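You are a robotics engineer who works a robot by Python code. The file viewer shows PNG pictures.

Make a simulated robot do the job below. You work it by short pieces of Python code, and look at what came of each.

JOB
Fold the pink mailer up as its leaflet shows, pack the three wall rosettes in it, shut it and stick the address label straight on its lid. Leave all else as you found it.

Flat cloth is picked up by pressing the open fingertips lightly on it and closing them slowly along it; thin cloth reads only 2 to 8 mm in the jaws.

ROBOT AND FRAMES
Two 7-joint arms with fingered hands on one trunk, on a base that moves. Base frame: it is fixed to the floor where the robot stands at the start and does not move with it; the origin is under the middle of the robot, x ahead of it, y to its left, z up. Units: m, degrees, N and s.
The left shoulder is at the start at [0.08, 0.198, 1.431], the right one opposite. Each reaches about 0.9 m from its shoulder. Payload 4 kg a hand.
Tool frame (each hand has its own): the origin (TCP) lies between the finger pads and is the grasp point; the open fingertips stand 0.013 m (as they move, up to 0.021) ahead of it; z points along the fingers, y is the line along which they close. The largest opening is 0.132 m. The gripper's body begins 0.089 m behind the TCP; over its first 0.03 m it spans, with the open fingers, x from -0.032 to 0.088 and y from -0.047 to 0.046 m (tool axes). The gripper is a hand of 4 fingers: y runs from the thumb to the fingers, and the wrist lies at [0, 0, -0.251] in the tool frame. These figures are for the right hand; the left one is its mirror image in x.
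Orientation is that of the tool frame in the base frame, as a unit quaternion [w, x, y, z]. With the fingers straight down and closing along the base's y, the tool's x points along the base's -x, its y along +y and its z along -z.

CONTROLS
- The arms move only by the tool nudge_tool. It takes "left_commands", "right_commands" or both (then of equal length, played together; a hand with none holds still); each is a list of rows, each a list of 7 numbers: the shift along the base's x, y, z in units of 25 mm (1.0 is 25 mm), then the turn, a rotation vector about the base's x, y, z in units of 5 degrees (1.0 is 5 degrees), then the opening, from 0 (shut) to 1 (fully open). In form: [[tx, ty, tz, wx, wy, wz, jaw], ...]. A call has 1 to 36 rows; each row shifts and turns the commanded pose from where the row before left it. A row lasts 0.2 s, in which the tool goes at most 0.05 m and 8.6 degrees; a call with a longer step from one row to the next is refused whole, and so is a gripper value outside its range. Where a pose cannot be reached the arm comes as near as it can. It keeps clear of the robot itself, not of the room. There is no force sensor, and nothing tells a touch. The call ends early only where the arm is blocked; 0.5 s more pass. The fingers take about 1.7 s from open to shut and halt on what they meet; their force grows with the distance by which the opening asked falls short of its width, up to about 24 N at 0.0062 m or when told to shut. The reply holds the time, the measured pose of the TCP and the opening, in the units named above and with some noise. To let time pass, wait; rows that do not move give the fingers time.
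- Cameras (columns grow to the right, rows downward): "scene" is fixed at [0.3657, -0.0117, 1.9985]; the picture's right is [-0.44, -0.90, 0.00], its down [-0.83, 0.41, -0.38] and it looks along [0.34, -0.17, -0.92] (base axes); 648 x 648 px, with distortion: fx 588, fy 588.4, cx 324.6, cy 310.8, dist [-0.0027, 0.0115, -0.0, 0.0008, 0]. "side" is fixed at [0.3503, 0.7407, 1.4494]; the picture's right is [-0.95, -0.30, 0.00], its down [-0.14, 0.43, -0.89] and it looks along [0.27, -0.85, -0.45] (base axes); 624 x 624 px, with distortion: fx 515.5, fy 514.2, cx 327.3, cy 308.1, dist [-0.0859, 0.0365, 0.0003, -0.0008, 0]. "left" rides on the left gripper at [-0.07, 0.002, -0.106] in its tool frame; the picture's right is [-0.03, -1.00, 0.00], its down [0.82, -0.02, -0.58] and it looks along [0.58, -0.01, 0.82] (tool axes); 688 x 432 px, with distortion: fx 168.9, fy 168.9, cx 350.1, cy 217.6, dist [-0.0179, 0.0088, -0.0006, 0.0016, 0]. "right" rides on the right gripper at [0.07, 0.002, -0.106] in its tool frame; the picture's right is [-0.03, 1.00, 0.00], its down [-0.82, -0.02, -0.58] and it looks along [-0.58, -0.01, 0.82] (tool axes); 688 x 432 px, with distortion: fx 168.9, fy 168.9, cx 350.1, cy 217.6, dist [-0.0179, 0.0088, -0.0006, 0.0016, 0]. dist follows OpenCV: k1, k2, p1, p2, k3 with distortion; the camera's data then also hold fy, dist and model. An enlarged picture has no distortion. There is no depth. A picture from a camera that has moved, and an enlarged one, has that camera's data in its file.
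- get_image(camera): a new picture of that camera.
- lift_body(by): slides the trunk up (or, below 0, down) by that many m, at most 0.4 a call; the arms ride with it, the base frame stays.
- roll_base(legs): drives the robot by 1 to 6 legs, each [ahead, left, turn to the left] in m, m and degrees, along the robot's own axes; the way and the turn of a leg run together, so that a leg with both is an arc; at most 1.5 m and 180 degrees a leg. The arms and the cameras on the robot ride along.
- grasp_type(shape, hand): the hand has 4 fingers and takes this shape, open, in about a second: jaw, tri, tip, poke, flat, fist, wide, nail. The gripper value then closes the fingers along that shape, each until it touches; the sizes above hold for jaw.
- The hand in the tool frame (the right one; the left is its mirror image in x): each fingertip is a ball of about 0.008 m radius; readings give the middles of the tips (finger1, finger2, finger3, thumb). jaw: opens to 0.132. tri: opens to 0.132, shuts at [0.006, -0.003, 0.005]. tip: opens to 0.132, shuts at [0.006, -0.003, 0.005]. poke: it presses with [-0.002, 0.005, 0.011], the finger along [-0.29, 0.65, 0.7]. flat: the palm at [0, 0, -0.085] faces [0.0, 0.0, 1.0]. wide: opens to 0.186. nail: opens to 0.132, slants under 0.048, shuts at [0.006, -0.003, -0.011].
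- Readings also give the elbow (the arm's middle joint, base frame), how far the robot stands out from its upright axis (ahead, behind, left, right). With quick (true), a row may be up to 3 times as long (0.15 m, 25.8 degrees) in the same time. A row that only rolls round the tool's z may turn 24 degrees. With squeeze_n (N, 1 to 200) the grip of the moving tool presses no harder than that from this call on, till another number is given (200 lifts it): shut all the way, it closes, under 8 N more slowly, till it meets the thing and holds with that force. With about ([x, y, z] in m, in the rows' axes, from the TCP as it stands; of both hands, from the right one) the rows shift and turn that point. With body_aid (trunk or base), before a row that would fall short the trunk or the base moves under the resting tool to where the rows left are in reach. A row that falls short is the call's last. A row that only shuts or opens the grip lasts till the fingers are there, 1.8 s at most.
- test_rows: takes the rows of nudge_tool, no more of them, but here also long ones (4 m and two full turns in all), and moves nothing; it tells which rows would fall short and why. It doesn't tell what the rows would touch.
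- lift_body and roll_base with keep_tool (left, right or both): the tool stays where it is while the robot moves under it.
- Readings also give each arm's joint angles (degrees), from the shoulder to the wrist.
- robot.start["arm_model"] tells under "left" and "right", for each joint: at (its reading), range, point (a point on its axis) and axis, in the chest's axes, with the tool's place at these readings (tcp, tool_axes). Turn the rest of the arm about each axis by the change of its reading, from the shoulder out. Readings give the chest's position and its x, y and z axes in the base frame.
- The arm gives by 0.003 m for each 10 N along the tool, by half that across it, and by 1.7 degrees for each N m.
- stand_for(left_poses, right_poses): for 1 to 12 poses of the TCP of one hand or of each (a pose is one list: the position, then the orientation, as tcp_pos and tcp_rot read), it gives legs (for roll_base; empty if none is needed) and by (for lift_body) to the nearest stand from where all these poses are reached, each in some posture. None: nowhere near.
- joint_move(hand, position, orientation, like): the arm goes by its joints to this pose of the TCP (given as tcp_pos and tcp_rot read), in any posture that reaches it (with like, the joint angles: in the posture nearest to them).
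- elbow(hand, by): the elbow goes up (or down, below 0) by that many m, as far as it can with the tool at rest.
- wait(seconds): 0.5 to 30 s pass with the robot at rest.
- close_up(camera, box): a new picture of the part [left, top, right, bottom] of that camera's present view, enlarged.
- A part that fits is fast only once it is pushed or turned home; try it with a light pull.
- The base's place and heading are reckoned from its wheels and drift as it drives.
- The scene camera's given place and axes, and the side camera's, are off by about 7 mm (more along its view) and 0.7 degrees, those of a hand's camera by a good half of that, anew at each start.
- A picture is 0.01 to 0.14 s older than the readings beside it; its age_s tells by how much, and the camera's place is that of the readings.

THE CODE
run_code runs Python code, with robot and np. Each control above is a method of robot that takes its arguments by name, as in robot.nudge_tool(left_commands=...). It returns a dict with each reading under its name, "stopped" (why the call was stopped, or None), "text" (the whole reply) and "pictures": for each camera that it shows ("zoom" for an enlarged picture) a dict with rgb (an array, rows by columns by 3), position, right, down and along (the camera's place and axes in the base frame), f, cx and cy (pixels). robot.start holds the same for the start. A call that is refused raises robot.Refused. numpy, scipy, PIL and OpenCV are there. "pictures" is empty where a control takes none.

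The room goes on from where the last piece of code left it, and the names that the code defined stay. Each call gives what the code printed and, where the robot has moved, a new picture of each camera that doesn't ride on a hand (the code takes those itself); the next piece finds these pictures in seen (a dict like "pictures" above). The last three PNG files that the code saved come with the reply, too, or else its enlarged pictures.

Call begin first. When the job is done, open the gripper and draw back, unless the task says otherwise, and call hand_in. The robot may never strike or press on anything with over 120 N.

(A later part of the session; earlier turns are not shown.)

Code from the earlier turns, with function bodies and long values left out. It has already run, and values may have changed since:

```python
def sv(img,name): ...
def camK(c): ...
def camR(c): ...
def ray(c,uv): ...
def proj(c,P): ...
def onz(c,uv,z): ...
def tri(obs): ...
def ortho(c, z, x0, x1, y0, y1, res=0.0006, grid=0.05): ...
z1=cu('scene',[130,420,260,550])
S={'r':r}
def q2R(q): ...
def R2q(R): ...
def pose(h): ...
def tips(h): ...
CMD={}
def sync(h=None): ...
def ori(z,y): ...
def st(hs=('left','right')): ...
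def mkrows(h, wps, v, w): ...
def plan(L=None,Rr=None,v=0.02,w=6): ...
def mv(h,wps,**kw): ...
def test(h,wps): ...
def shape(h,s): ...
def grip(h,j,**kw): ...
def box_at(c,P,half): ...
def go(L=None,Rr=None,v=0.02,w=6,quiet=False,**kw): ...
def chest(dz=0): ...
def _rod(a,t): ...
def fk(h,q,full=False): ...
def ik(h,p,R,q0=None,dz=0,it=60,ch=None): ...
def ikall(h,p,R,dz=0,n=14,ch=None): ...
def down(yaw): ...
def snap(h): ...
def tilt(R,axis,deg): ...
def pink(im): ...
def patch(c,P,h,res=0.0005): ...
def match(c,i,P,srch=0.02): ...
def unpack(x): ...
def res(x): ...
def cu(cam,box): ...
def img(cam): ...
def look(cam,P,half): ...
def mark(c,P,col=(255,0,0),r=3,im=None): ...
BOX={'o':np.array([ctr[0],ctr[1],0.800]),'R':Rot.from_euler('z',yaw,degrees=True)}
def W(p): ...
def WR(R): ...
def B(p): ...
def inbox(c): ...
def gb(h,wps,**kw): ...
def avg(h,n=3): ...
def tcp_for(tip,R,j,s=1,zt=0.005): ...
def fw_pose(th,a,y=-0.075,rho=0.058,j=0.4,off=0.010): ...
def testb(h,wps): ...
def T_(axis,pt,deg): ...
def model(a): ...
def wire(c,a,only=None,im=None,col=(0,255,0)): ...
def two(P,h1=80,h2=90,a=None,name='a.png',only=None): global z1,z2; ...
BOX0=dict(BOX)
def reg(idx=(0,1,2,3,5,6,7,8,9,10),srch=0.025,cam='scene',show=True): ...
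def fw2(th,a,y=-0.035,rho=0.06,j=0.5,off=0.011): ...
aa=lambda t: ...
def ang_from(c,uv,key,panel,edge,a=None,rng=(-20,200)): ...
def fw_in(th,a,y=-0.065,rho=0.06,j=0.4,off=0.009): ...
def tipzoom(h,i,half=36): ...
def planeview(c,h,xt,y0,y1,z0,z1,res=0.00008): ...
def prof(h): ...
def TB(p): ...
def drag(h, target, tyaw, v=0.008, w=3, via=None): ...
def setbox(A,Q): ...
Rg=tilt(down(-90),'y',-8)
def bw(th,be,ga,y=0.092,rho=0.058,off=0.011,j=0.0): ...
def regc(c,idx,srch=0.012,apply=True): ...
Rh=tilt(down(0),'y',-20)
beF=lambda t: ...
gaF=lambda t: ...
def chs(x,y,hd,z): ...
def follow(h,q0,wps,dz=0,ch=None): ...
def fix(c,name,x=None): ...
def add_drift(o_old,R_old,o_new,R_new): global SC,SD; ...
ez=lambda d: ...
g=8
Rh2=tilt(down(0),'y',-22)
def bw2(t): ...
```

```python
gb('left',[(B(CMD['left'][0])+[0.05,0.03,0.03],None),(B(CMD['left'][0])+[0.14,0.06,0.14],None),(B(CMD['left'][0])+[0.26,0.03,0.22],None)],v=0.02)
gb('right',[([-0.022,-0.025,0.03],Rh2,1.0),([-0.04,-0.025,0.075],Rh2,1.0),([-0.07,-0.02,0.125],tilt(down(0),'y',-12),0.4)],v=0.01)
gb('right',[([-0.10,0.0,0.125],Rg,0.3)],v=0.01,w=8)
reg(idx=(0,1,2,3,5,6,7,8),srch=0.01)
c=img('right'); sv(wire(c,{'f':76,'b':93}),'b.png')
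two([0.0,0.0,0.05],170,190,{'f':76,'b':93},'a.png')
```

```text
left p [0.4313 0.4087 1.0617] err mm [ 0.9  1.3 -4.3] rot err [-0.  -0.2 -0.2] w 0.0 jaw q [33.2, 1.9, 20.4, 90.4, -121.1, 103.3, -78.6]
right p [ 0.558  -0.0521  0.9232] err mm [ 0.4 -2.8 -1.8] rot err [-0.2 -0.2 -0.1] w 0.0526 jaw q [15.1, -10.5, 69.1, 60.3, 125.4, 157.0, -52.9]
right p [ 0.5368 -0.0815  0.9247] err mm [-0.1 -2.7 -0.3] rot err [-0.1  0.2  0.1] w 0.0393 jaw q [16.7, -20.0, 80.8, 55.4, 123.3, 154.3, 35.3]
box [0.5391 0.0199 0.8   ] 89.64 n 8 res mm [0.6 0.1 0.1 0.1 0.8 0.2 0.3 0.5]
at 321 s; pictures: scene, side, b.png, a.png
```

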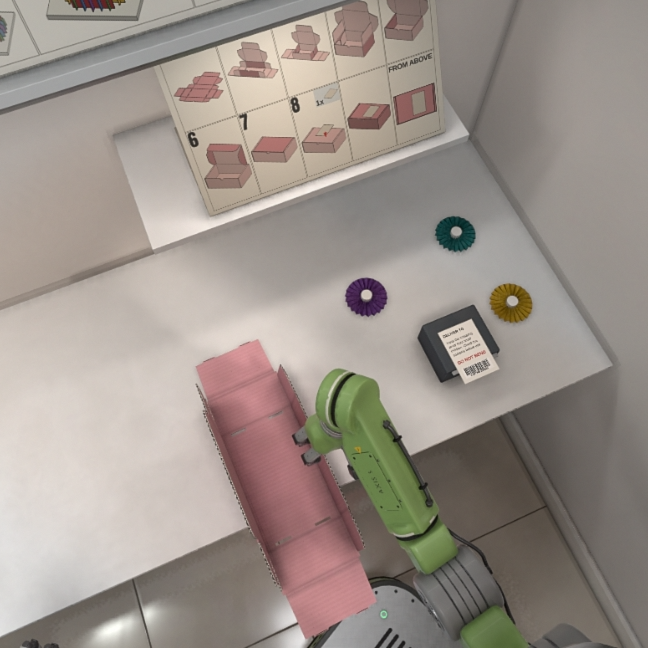

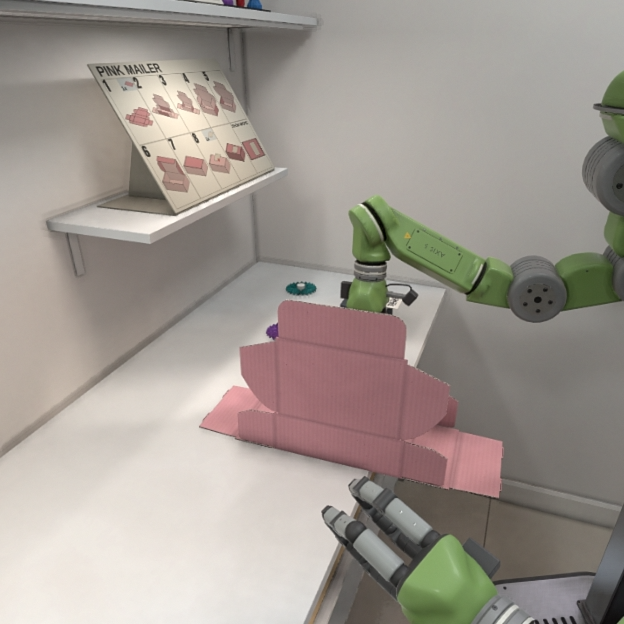

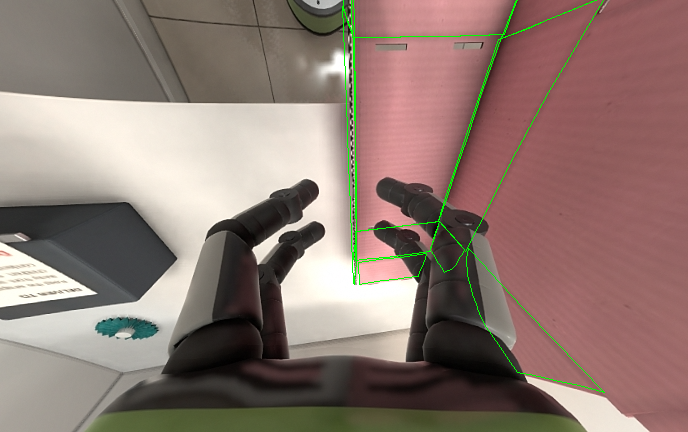

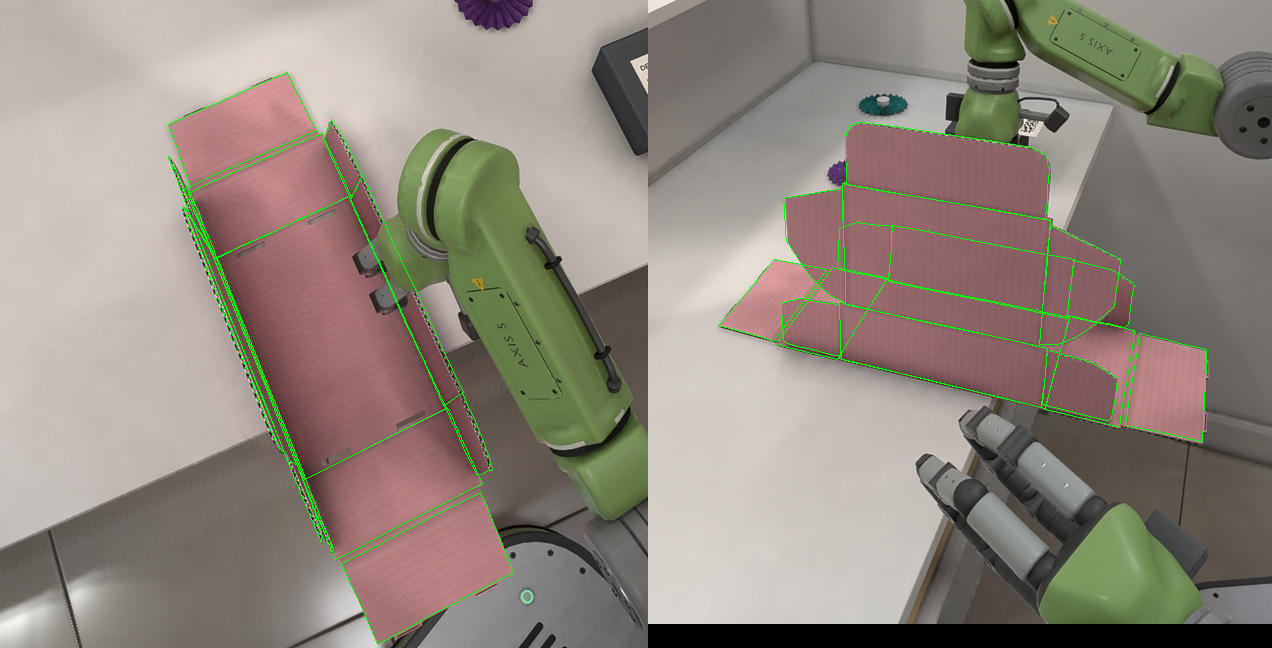

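```python
pg=np.array([-0.0885,0.0,0.050])-Rg.apply([0,0,0.005])
gb('right',[(pg+[-0.005,0,0.04],Rg,0.3),(pg,Rg,0.3)],v=0.012)
grip('right',0.0,squeeze_n=15)
mv('right',[(CMD['right'][0]+[0,0,0.001],None)],quiet=True)
drag('right',(-0.02,0.08),50)
drag('right',(-0.018,0.11),-2)
reg(idx=(0,1,2,3,5,6,7,8),srch=0.03)
print(BOX0['R'].inv().apply(BOX['o']-BOX0['o']),np.degrees((BOX0['R'].inv()*BOX['R']).as_rotvec()))
two([0.0,0,0.05],190,200,{'f':76,'b':93},'a.png')
```

```text
right p [ 0.5391 -0.0718  0.8561] err mm [ 0.6 -2.5  1.1] rot err [-0.2  0.4 -0.1] w 0.0393 jaw q [15.2, -17.0, 66.5, 61.2, 133.2, 141.5, 45.7]
right p [ 0.5387 -0.0718  0.856 ] err mm [ 0.2 -2.5  1. ] rot err [-0.2  0.4 -0.1] w 0.0 jaw q [15.2, -17.0, 66.5, 61.2, 133.2, 141.5, 45.6]
right p [ 0.5088 -0.0073  0.8555] err mm [ 0.  -2.7 -0.5] rot err [-0.1  0.2  0.1] w 0.0 jaw q [2.6, -19.4, 56.8, 78.6, 129.9, 140.1, 99.7]
right p [0.4835 0.095  0.8562] err mm [-0.  -3.1  0.2] rot err [0.2 0.3 0.4] w 0.0 jaw q [-17.2, -6.9, 44.0, 80.2, 116.5, 145.1, 163.9]
box [0.57   0.0897 0.8   ] -4.18 n 8 res mm [0. 0. 0. 0. 0. 0. 0. 0.]
[-0.0204  0.1086  0.    ] [ 0.      0.     -1.6097]
at 333 s; pictures: scene, side, a.png
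```

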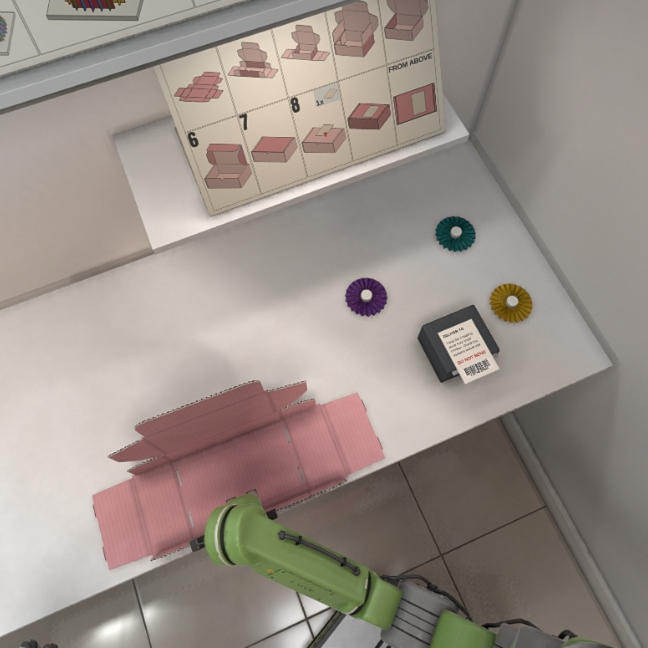

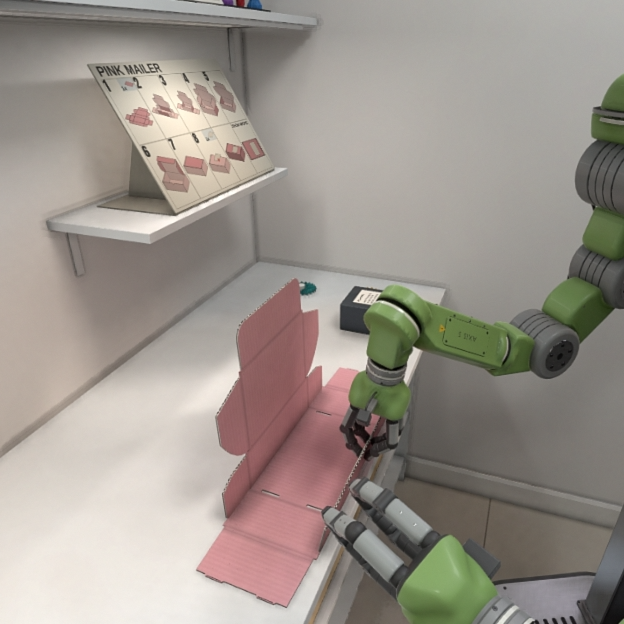

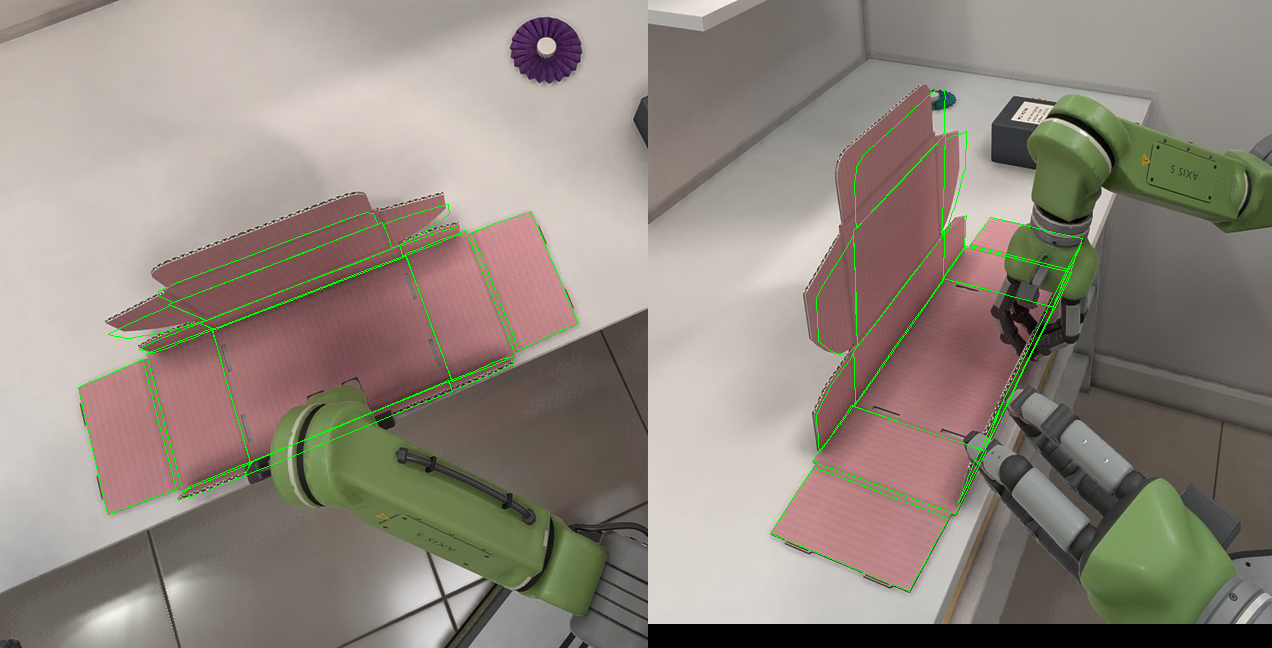

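```python
grip('right',0.3,squeeze_n=200)
gb('right',[(B(CMD['right'][0])+[-0.005,0,0.07],None,0.3)],v=0.015)
mv('right',[([0.38,0.0,0.95],ez(20)*down(0),0.3)],v=0.02,w=8)
print(ikall('left',[0.26,0.42,0.95],ez(20)*down(150)))
S['r']=robot.joint_move(hand='left',position=[0.26,0.42,0.95],orientation=R2q(ez(20)*down(150)),like=[10,-30,70,80,115,150,0]); sync('left'); st()
S['r']=robot.roll_base(legs=[[0,0,-25.4],[0.075,0.115,0]]); sync(); print(S['r']['robot x, y, heading']); st()
```

```text
right p [0.4835 0.0947 0.856 ] err mm [-0.  -3.4  0. ] rot err [0.2 0.3 0.4] w 0.0393 jaw q [-17.2, -6.9, 44.0, 80.3, 116.6, 145.0, 163.9]
right p [0.4774 0.0956 0.9269] err mm [-1.1 -2.8  0.9] rot err [0.2 0.3 0.4] w 0.0396 jaw q [-17.6, -12.4, 64.8, 71.0, 102.1, 161.5, 149.5]
right p [0.4009 0.0192 0.9442] err mm [20.9 19.2 -5.8] rot err [  2.   -1.2 -25.6] w 0.0396 jaw q [-11.3, -49.2, 96.2, 72.8, 108.3, 161.8, 57.5]
Traceback (most recent call last):
  File "code49", line 4, in <module>
    mv('right',[([0.38,0.0,0.95],ez(20)*down(0),0.3)],v=0.02,w=8)
    ~~^^^^^^^^^^^^^^^^^^^^^^^^^^^^^^^^^^^^^^^^^^^^^^^^^^^^^^^^^^^
  File "code8", line 59, in mv
    def mv(h,wps,**kw): return go(**{('L' if h=='left' else 'Rr'):wps},**kw)
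                               ~~^^^^^^^^^^^^^^^^^^^^^^^^^^^^^^^^^^^^^^^^^^^
  File "code12", line 13, in go
    raise RuntimeError('stopped/short: %s'%r.get('stopped'))
RuntimeError: stopped/short: None
at 339 s; pictures: scene, side
```

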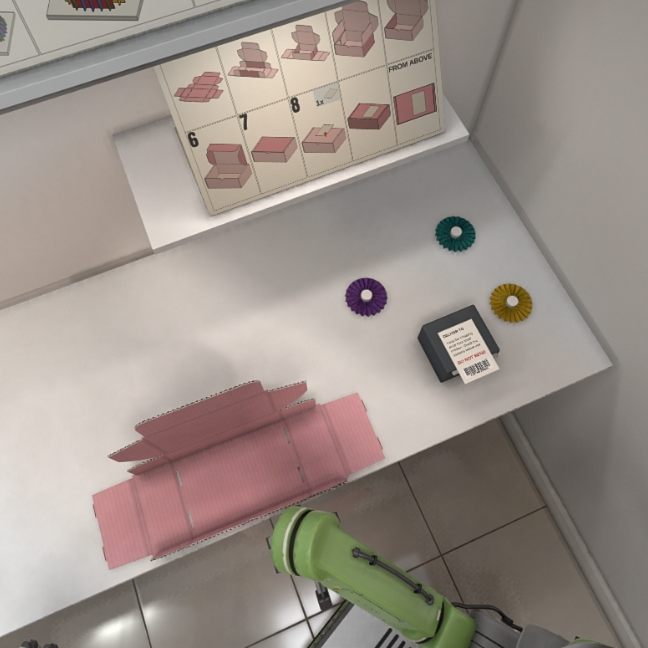

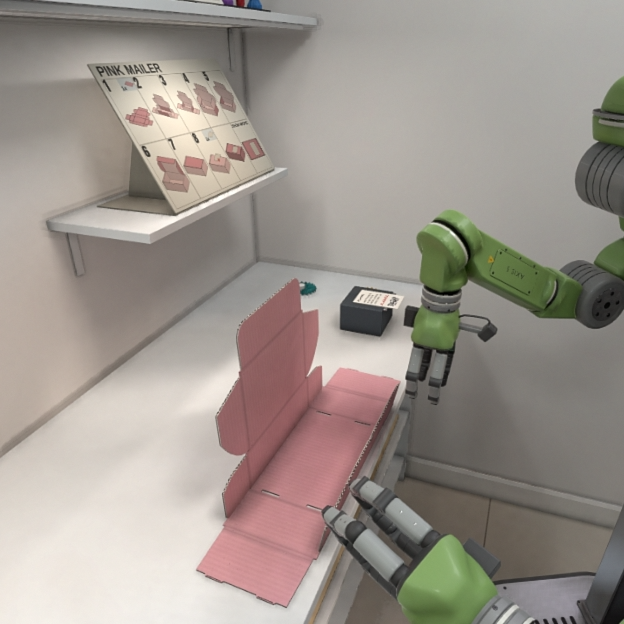

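```python
S['r']=robot.lift_body(by=0.04); sync()
Rl=ez(20)*tilt(down(150),'y',-15); Pl=[0.30,0.42,0.98]
print(ikall('left',Pl,Rl))
S['r']=robot.joint_move(hand='left',position=Pl,orientation=R2q(Rl),like=[10,-30,60,80,125,140,0]); sync('left'); st()
S['r']=robot.roll_base(legs=[[0,0,-25.4],[0.075,0.115,0]]); sync(); print(S['r']['robot x, y, heading'],S['r']['chest position']); st()
```

```text
[array([ 15., -40.,  84.,  78., 132., 138.,  -8.]), array([  15.,  -29.,   68.,   90.,   69., -152.,  -71.])]
left p [0.301  0.4206 0.98  ] err mm [0. 0. 0.] rot err [0. 0. 0.] w 0.0 jaw q [14.9, -15.8, 43.4, 105.2, 109.6, 165.0, -29.8]
right p [0.4012 0.0184 0.9839] err mm [-0.2 -0.2  0.5] rot err [ 0.1 -0.   0. ] w 0.0396 jaw q [-11.3, -44.7, 86.5, 77.8, 108.7, 161.3, 58.2]
[0.0713, 0.1066, -3.5] [0.0757, 0.1077, 1.3373]
left p [0.539  0.3541 0.9793] err mm [0. 0. 0.] rot err [0. 0. 0.] w 0.0 jaw q [14.9, -15.9, 43.4, 105.3, 109.6, 165.1, -29.9]
right p [ 0.4534 -0.0498  0.983 ] err mm [0. 0. 0.] rot err [0. 0. 0.] w 0.0396 jaw q [-11.4, -44.8, 86.5, 77.9, 108.7, 161.3, 58.2]
at 349 s; pictures: scene, side
```

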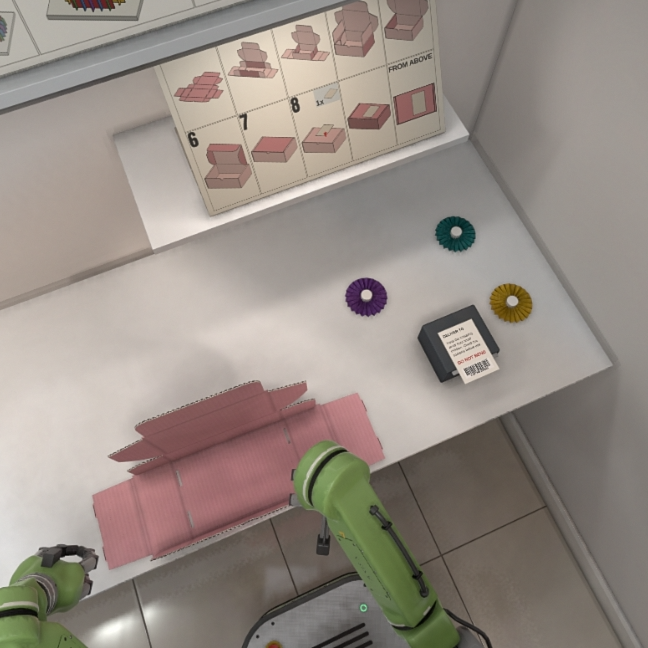

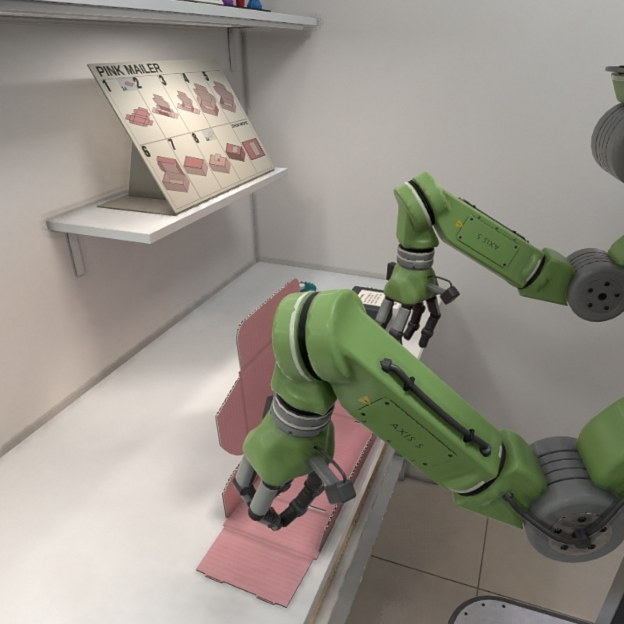

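```python
go(L=[(W([-0.03,0.20,0.13]),WR(tilt(down(150),'y',-10)),1.0)],Rr=[(W([-0.03,-0.10,0.125]),WR(down(0)),1.0)],v=0.02,w=6)
robot.wait(seconds=0.7)
IDX=(0,1,2,3,5,6,7,8)
cr_=img('right'); cl_=img('left')
a=regc(cr_,IDX,apply=False,srch=0.015); b=regc(cl_,IDX,apply=False,srch=0.015); print(BOX['o'],np.degrees(BOX['R'].as_rotvec()))
sv(np.vstack([wire(cr_,{'f':76,'b':90}),wire(cl_,{'f':76,'b':90})]),'a.png')
```

```text
left p [0.5534 0.29   0.9306] err mm [-1.3 -1.4  0.6] rot err [ 0.1  0.1 -0. ] w 0.0558 jaw q [2.6, -6.4, 27.2, 105.9, 111.3, 158.5, -12.3]
right p [ 0.5314 -0.0103  0.9259] err mm [-1.4 -2.5  0.9] rot err [-0.  -0.   0.2] w 0.0984 jaw q [-16.0, -17.6, 67.6, 62.1, 121.0, 146.5, 47.6]
hand box [0.572 0.083 0.8  ] -5.28 n 5 [0.5 0.6 0.2 3.  1.2]
hand box [0.5711 0.0814 0.8   ] -5.39 n 6 [0.7 0.4 0.4 0.1 4.1 2.2]
[0.57   0.0897 0.8   ] [ 0.      0.     -4.1779]
at 352 s; pictures: scene, side, a.png
```

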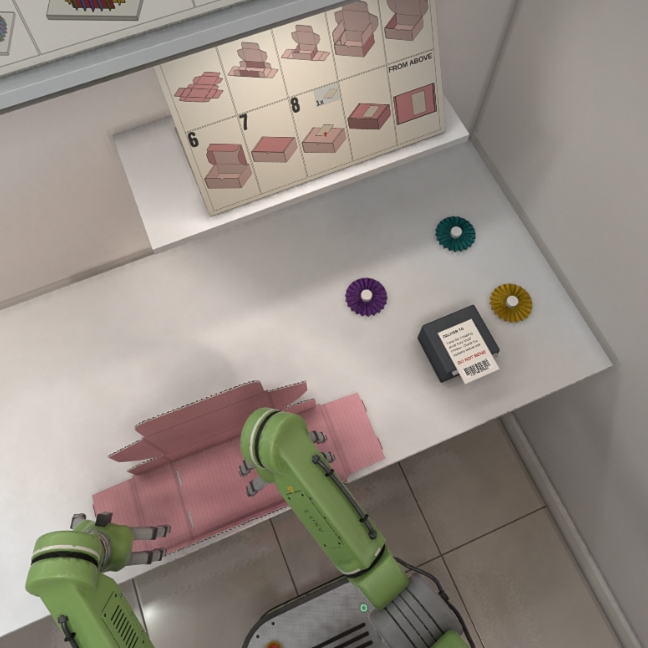

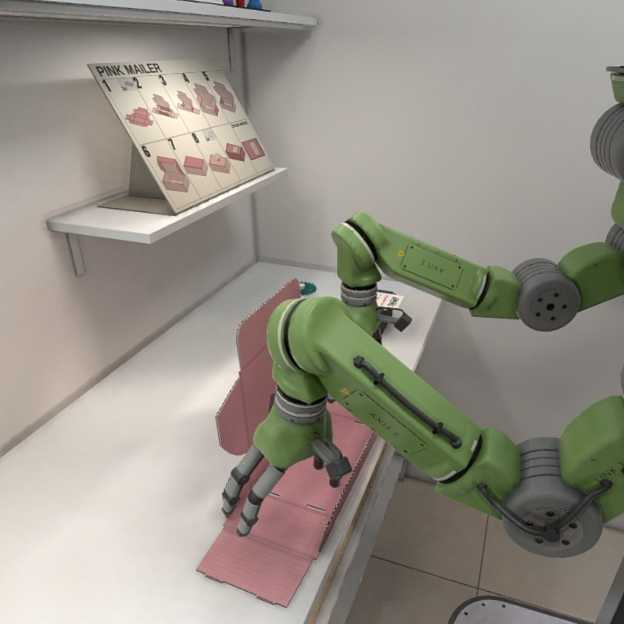

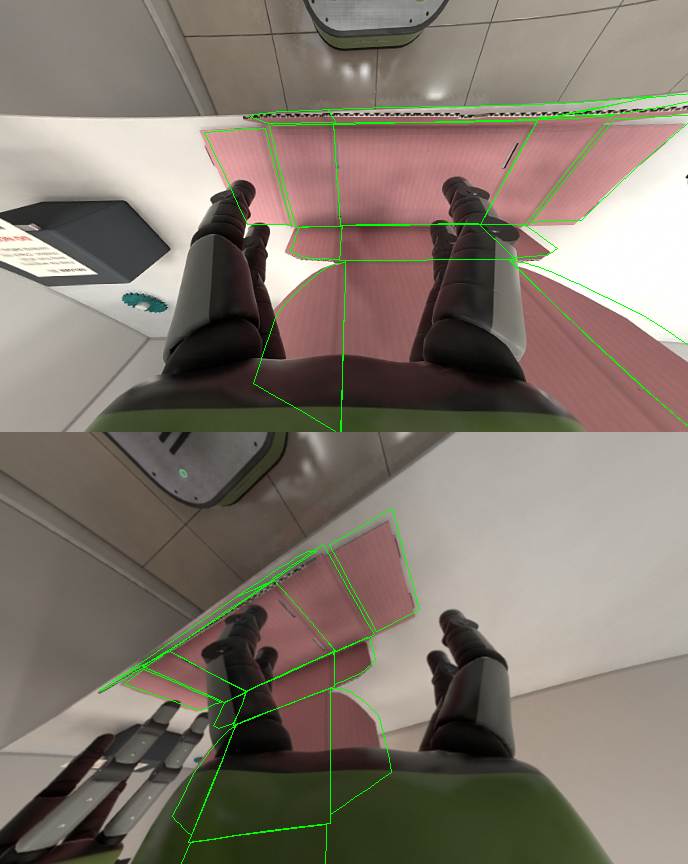

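```python
add_drift(BOX['o'].copy(),BOX['R'],[0.5714,0.0822,0.8],ez(-5.25))
gb('right',[([0.0,-0.03,0.11],down(0),1.0),([0.010,-0.03,0.07],None),([0.012,-0.03,0.021],None)],v=0.012)
gb('right',[([0.012,-0.03,0.008],None)],v=0.004); print(B(tips('right')))
def fwL(th,a,y=0.05,rho=0.06,j=0.45,off=0.011):
    t=np.radians(th); d=np.array([-np.cos(t),0,np.sin(t)]); n=np.array([-np.sin(t),0,-np.cos(t)])
    R=tilt(down(180),'y',-a); return (np.array([-0.0765,y,0.002])+rho*d+off*n-R.apply([0.018,0,0.005]),R,j)
aa=lambda t:min(50,168-t)
p1,R1,_=fwL(55,50)
path=[([-0.13,0.16,0.14],tilt(down(180),'y',-30),0.45),(p1+[-0.03,0.02,0.05],R1,0.45),(p1,R1,0.45)]
arc=[fwL(t,aa(t)) for t in [70,80,90,100,110,120,126,130]]
print(testb('left',path+arc))
```

```text
right p [0.5817 0.0494 0.8214] err mm [ 1.1 -1.8  0.4] rot err [0.2 0.1 0.1] w 0.1321 jaw q [-21.8, 4.9, 37.0, 56.4, 138.3, 121.8, 71.6]
right p [0.5818 0.0503 0.814 ] err mm [ 1.2 -0.9  6. ] rot err [ 0.3 -0.1 -0. ] w 0.1308 jaw q [-21.8, 5.7, 35.5, 56.1, 139.5, 119.7, 72.8]
[[-0.0043  0.0431  0.0096]
 [ 0.0315  0.0429  0.009 ]
 [ 0.0314 -0.105   0.0084]
 [-0.0063 -0.1057  0.0093]]
every row is in reach
at 356 s; pictures: scene, side
```

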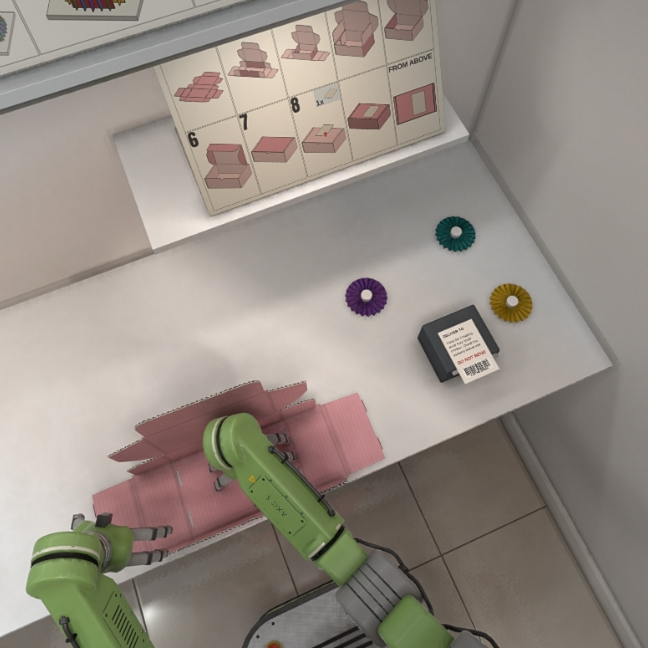

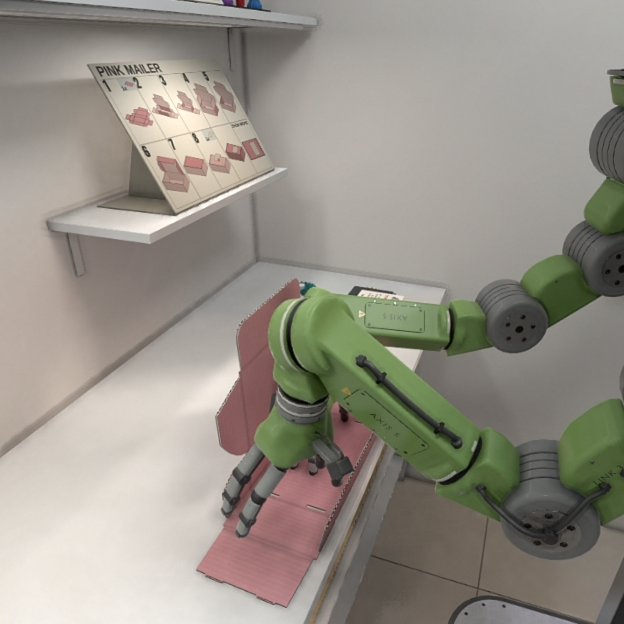

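```python
gb('left',path,v=0.015)
gb('left',arc,v=0.006,w=3)
two([-0.03,0,0.03],130,150,{'f':128,'b':90},'a.png',only=['f','efL','efR','base'])
gb('left',[fwL(t,aa(t)) for t in range(120,59,-10)],v=0.008,w=3); S['r']=robot.wait(seconds=2)
two([-0.03,0,0.03],130,150,{'f':88,'b':90},'b.png',only=['f','efL','efR','base','b','l','t'])
```

```text
left p [0.441  0.1448 0.8352] err mm [-0.2  0.4  0.9] rot err [-0.  -0.1  0.2] w 0.0592 jaw q [-55.4, -26.8, -9.3, 127.1, 115.3, 75.2, 133.0]
left p [0.5121 0.1383 0.8503] err mm [-0.5  0.5  2.4] rot err [-0.1 -0.1 -0.6] w 0.0592 jaw q [-33.6, -15.7, -2.6, 123.5, 135.3, 86.1, 96.8]
left p [0.4427 0.1442 0.8381] err mm [-2.4  0.2  0.2] rot err [ 0.1  0.1 -0.1] w 0.0592 jaw q [-54.1, -27.7, -7.5, 126.7, 116.5, 74.5, 131.3]
at 371 s; pictures: scene, side, a.png, b.png
```

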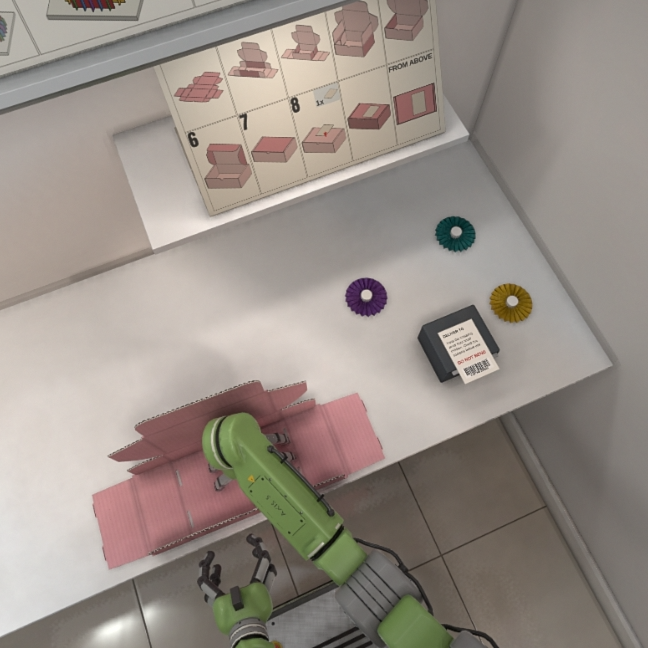

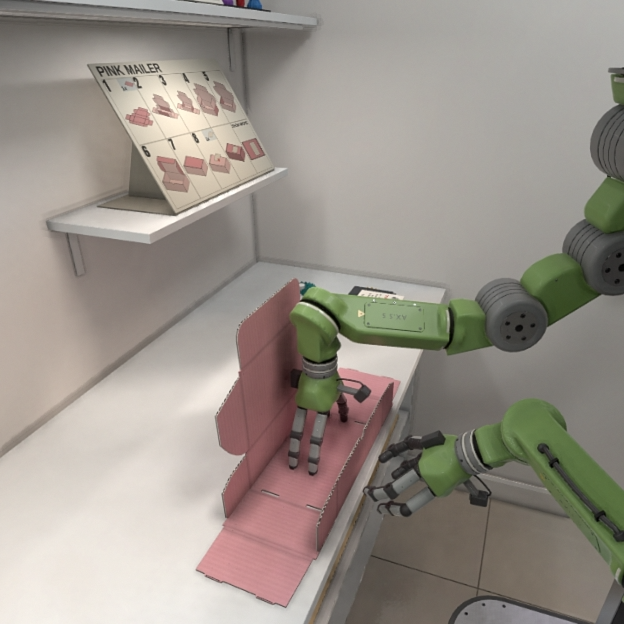

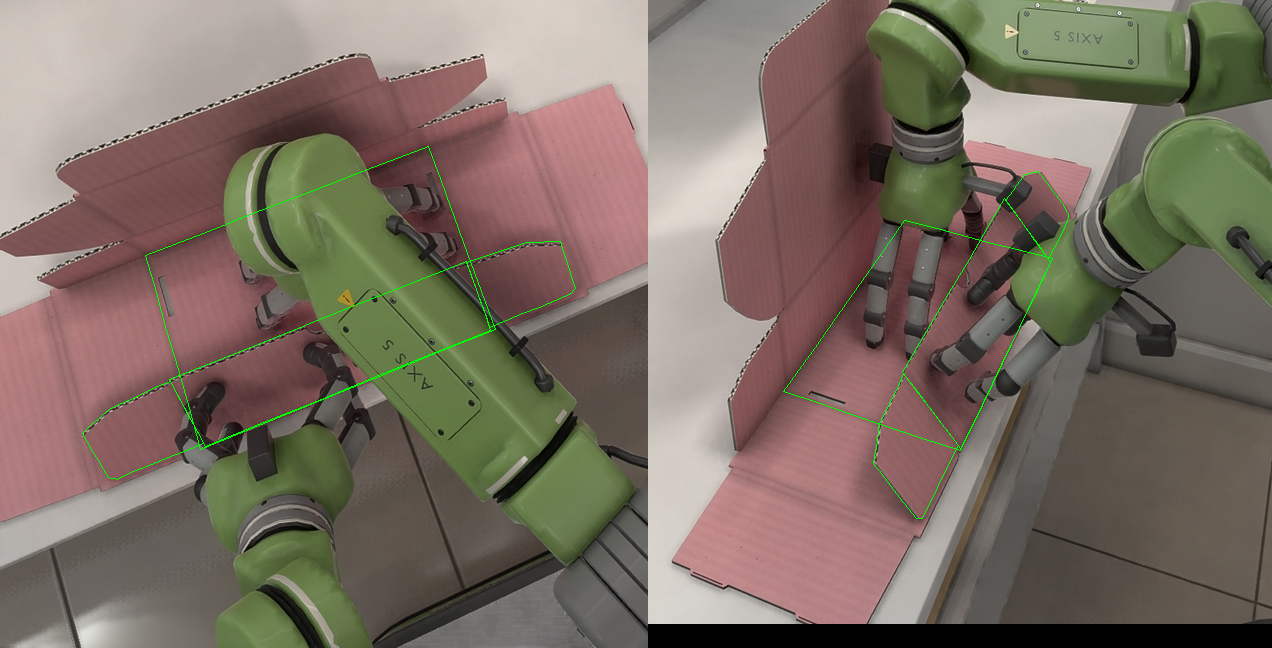

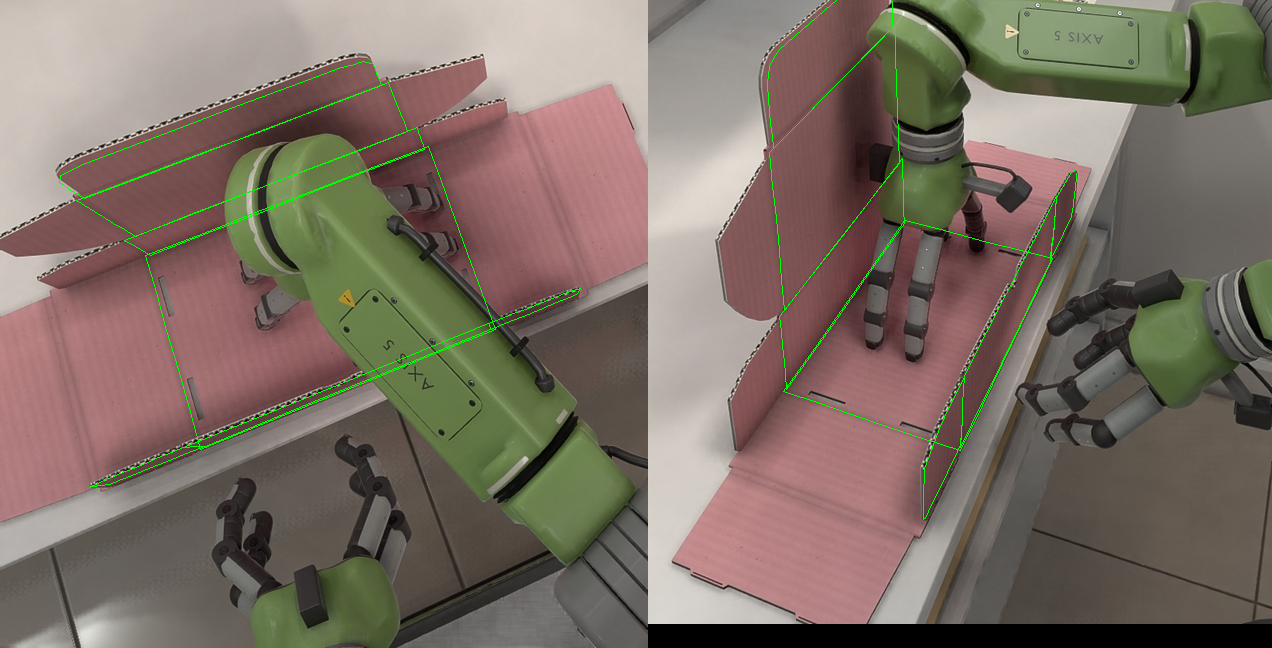

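```python
def ear(s,sx,ph,r=0.055,o=0.010,z=0.040,j=0.3,tau=40):
    f=np.radians(ph); tip=np.array([sx*(0.0765-r*np.sin(f)+o*np.cos(f)),s*(0.115+r*np.cos(f)+o*np.sin(f)),z])
    R=tilt(down(90),'x',-s*tau); return (tip-R.apply([s*0.018,-sx*(0.066*j+0.0065),0.005]),R,j)
e0=ear(1,1,0,r=0.10,o=0.022); e1=ear(1,1,0,o=0.018)
path=[([-0.16,0.14,0.10],None,0.3),([-0.10,0.26,0.13],tilt(down(130),'x',-25),0.3),(e0[0]+[-0.01,0.03,0.06],e0[1],0.3),e0,e1]
arc=[ear(1,1,t) for t in range(10,121,10)]
print(testb('left',path+arc+[ear(1,-1,0,r=0.1,o=0.02),ear(1,-1,60),ear(1,-1,135)]))
```

```text
left hand would fall short: row 2, 3, 4, 5, 6, 7, 8, 9, 10, 11, 12, 13, 14, 15, 16, 17, 18, 19, 20 (row 2: joint 4, 5 at its end (1 is at the shoulder); short by 0.124 m and 59.0 degrees; another posture of the arm reaches the last pose; with body_aid the robot looks for a place from which the rows are in reach)
at 371 s; pictures: scene, side
```

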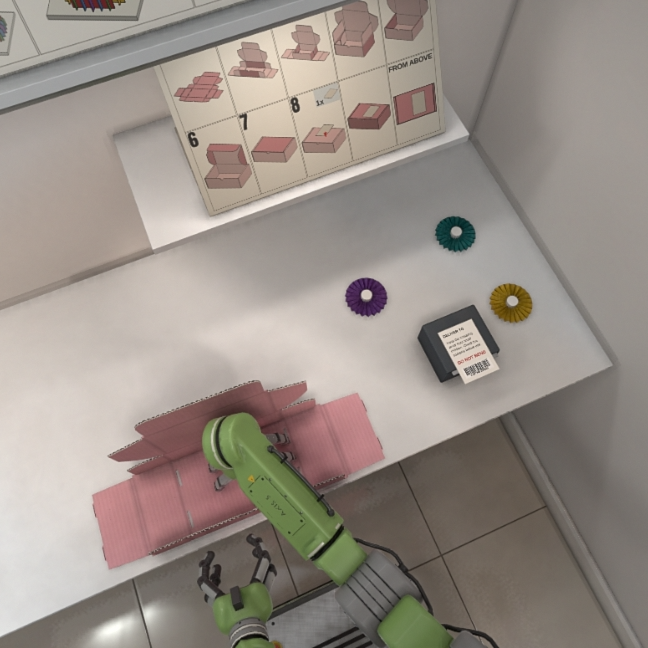

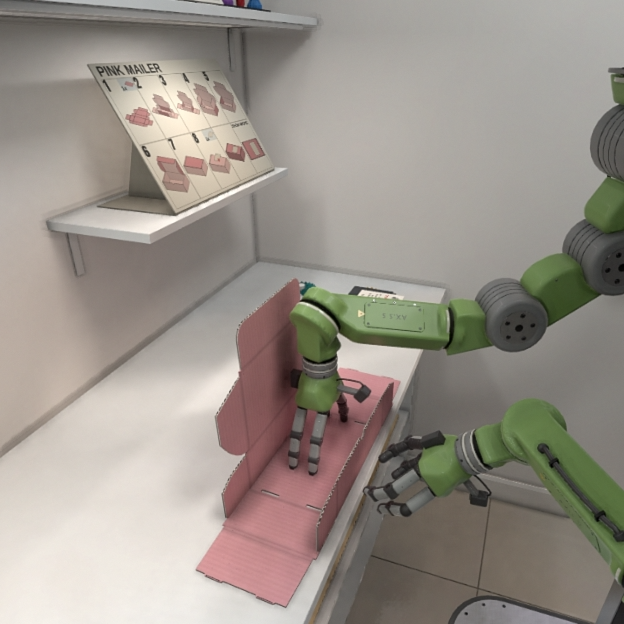

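```python
for h,s in [('left',1),('right',-1)]:
    seq=[ear(s,1,0,r=0.10,o=0.022),ear(s,1,45),ear(s,1,135),ear(s,-1,60),ear(s,-1,0,r=0.1,o=0.02)]
    for dz in [0,-0.06]:
        for q in ikall(h,W(seq[0][0]),WR(seq[0][1]),dz,n=30): print(h,dz,q,follow(h,q,seq,dz)[1:])
```

```text
left 0 [  22.   39.    3.   40.   79. -122. -161.] [([18, 16, 16, 60, 87, -132, -146], 0.0), ([9, 8, 18, 69, 84, -126, -141], 0.2), ([18, 9, 19, 66, 89, -135, -143], 0.1), ([29, 1, 25, 70, 100, -151, -139], 0.2)]
left -0.06 [  22.   32.   13.   48.   91. -138. -144.] [([18, 12, 26, 64, 99, -145, -130], 0.0), ([9, 4, 28, 72, 94, -138, -126], 0.2), ([18, 5, 30, 69, 102, -149, -126], 0.1), ([29, -10, 51, 59, 111, -162, -126], 0.0)]
right 0 [  22.   28.   12.   47.   81. -124. -155.] [([18, 9, 22, 63, 86, -129, -144], 0.0), ([8, 2, 23, 70, 82, -122, -139], 0.2), ([17, 2, 25, 69, 87, -131, -141], 0.1), ([29, -7, 31, 73, 97, -146, -139], 0.2)]
right -0.06 [  22.   23.   21.   52.   92. -138. -139.] [([18, 5, 32, 66, 96, -142, -129], 0.0), ([8, -1, 32, 74, 91, -133, -126], 0.1), ([17, -2, 34, 71, 98, -144, -126], 0.1), ([29, -14, 46, 71, 113, -162, -120], 0.1)]
at 371 s; pictures: none, as the robot has not moved
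```

```python
def jm(h,pb,Rb,like):
    q,e,_=ik(h,W(pb),WR(Rb),like)
    if e>1e-3: raise RuntimeError('no ik %s %s'%(q,e))
    S['r']=robot.joint_move(hand=h,position=W(pb).tolist(),orientation=R2q(WR(Rb)),like=[float(x) for x in q]); sync(h); st([h])
gb('left',[([-0.17,0.14,0.12],None,0.3),([-0.12,0.42,0.16],tilt(down(150),'y',-25),0.3)],v=0.02)
jm('left',[-0.10,0.42,0.15],tilt(tilt(down(110),'x',-10),'y',-25),[30,-20,50,70,70,-140,-120])
path=[([-0.03,0.30,0.10],e0[1],0.3),(e0[0]+[0,0.02,0.03],e0[1],0.3),e0,e1]
print(testb('left',path+arc+[ear(1,-1,0,r=0.1,o=0.02),ear(1,-1,60),ear(1,-1,135)]))
```

```text
left p [0.4227 0.2706 0.9245] err mm [ -67.6 -240.8  -35.5] rot err [-18.2 -19.9  21.3] w 0.0395 jaw q [-2.5, -49.4, -0.3, 147.7, 164.2, 59.7, 70.9]
Traceback (most recent call last):
  File "code56", line 6, in <module>
    gb('left',[([-0.17,0.14,0.12],None,0.3),([-0.12,0.42,0.16],tilt(down(150),'y',-25),0.3)],v=0.02)
    ~~^^^^^^^^^^^^^^^^^^^^^^^^^^^^^^^^^^^^^^^^^^^^^^^^^^^^^^^^^^^^^^^^^^^^^^^^^^^^^^^^^^^^^^^^^^^^^^
  File "code18", line 3, in gb
    return mv(h,[(None if w[0] is None else W(w[0]),None if w[1] is None else WR(w[1]),w[2] if len(w)>2 else None) for w in wps],**kw)
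  File "code8", line 59, in mv
    def mv(h,wps,**kw): return go(**{('L' if h=='left' else 'Rr'):wps},**kw)
                               ~~^^^^^^^^^^^^^^^^^^^^^^^^^^^^^^^^^^^^^^^^^^^
  File "code12", line 13, in go
    raise RuntimeError('stopped/short: %s'%r.get('stopped'))
RuntimeError: stopped/short: None
at 374 s; pictures: scene, side
```

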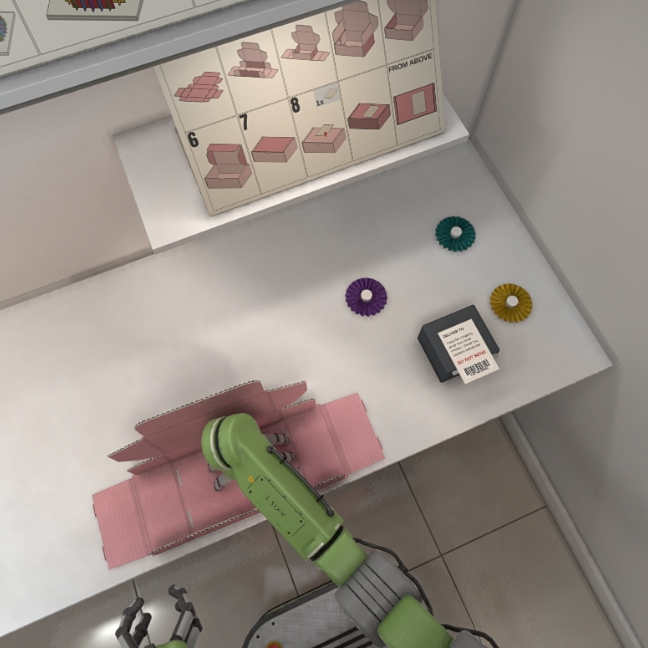

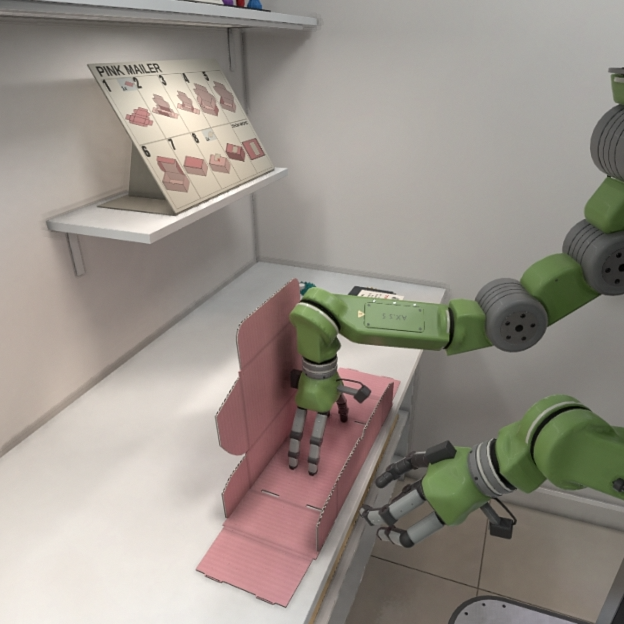

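```python
_go0=go
def go(L=None,Rr=None,v=0.02,w=6,quiet=False,chk=True,**kw):
    if chk:
        for h,wps in (('left',L),('right',Rr)):
            if wps is None or all(x[0] is None and x[1] is None for x in wps): continue
            t=test(h,wps[:36]).split('\n')[0]
            if 'every row' not in t: raise RuntimeError('not moved: '+t)
    return _go0(L,Rr,v,w,quiet,**kw)
cur=B(CMD['left'][0]); print(cur)
path=[([-0.14,0.19,0.14],tilt(down(175),'y',-20),0.3),([-0.10,0.42,0.15],tilt(down(150),'y',-15),0.3)]
gb('left',path,v=0.02)
jm('left',[-0.10,0.42,0.15],tilt(tilt(down(110),'x',-10),'y',-25),[30,-20,50,70,70,-140,-120])
path=[([-0.03,0.30,0.10],e0[1],0.3),(e0[0]+[0,0.02,0.03],e0[1],0.3),e0,e1]
print(testb('left',path+arc+[ear(1,-1,0,r=0.1,o=0.02),ear(1,-1,60),ear(1,-1,135)]))
```

```text
[-0.1653  0.174   0.1245]
left p [0.5117 0.5105 0.9502] err mm [1.4 0.9 0.2] rot err [-0.3 -0.1 -0.5] w 0.0395 jaw q [41.3, -13.8, 47.8, 90.2, 130.6, 148.6, -38.7]
left p [0.51   0.5091 0.9495] err mm [0. 0. 0.] rot err [0. 0. 0.] w 0.0394 jaw q [50.6, -8.4, 36.0, 96.1, 90.1, -149.9, -139.2]
every row is in reach
at 385 s; pictures: scene, side
```

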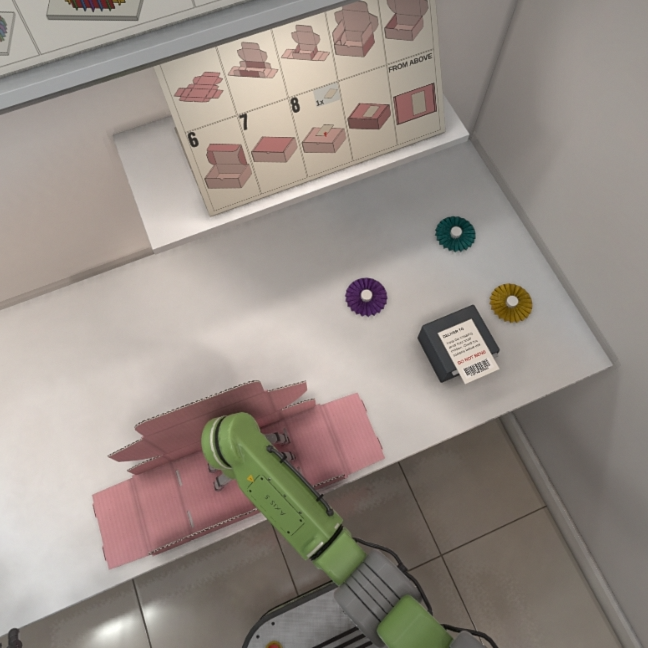

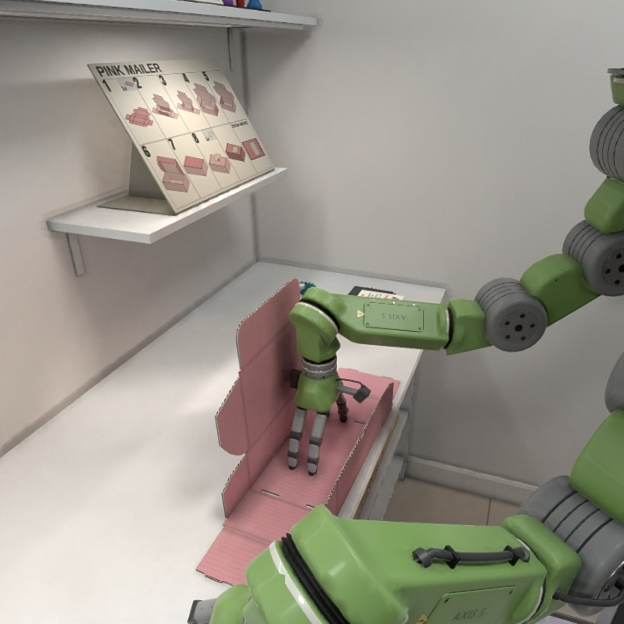

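```python
gb('left',path[:2],v=0.02); gb('left',path[2:],v=0.008); print(B(tips('left')))
A={'f':88.5,'b':89}
c1=img('left')
gb('left',arc[:6],v=0.005)
two([0.03,0.12,0.04],90,110,{**A,'ebL':60},'a.png',only=['ebL','b','f'])
sv(np.vstack([c1['rgb'],img('left')['rgb']]),'b.png')
```

```text
left p [0.6683 0.3283 0.8616] err mm [ 1.9  1.8 -0.7] rot err [-0.   0.2  0. ] w 0.0394 jaw q [23.6, 37.7, 7.1, 42.4, 84.2, -130.7, -154.1]
left p [0.6559 0.2624 0.8329] err mm [-0.5  0.2  0.6] rot err [0.1 0.1 0.2] w 0.0394 jaw q [17.4, 30.2, 7.9, 48.9, 81.2, -124.0, -153.4]
[[0.0403 0.1978 0.0173]
 [0.0392 0.17   0.0404]
 [0.0953 0.1708 0.0403]
 [0.0956 0.1976 0.0179]]
left p [0.5929 0.2491 0.8331] err mm [-1.4  0.1  0.8] rot err [0.1 0.1 0.4] w 0.0394 jaw q [17.6, 11.7, 17.8, 64.5, 88.1, -133.4, -143.1]
at 394 s; pictures: scene, side, a.png, b.png
```

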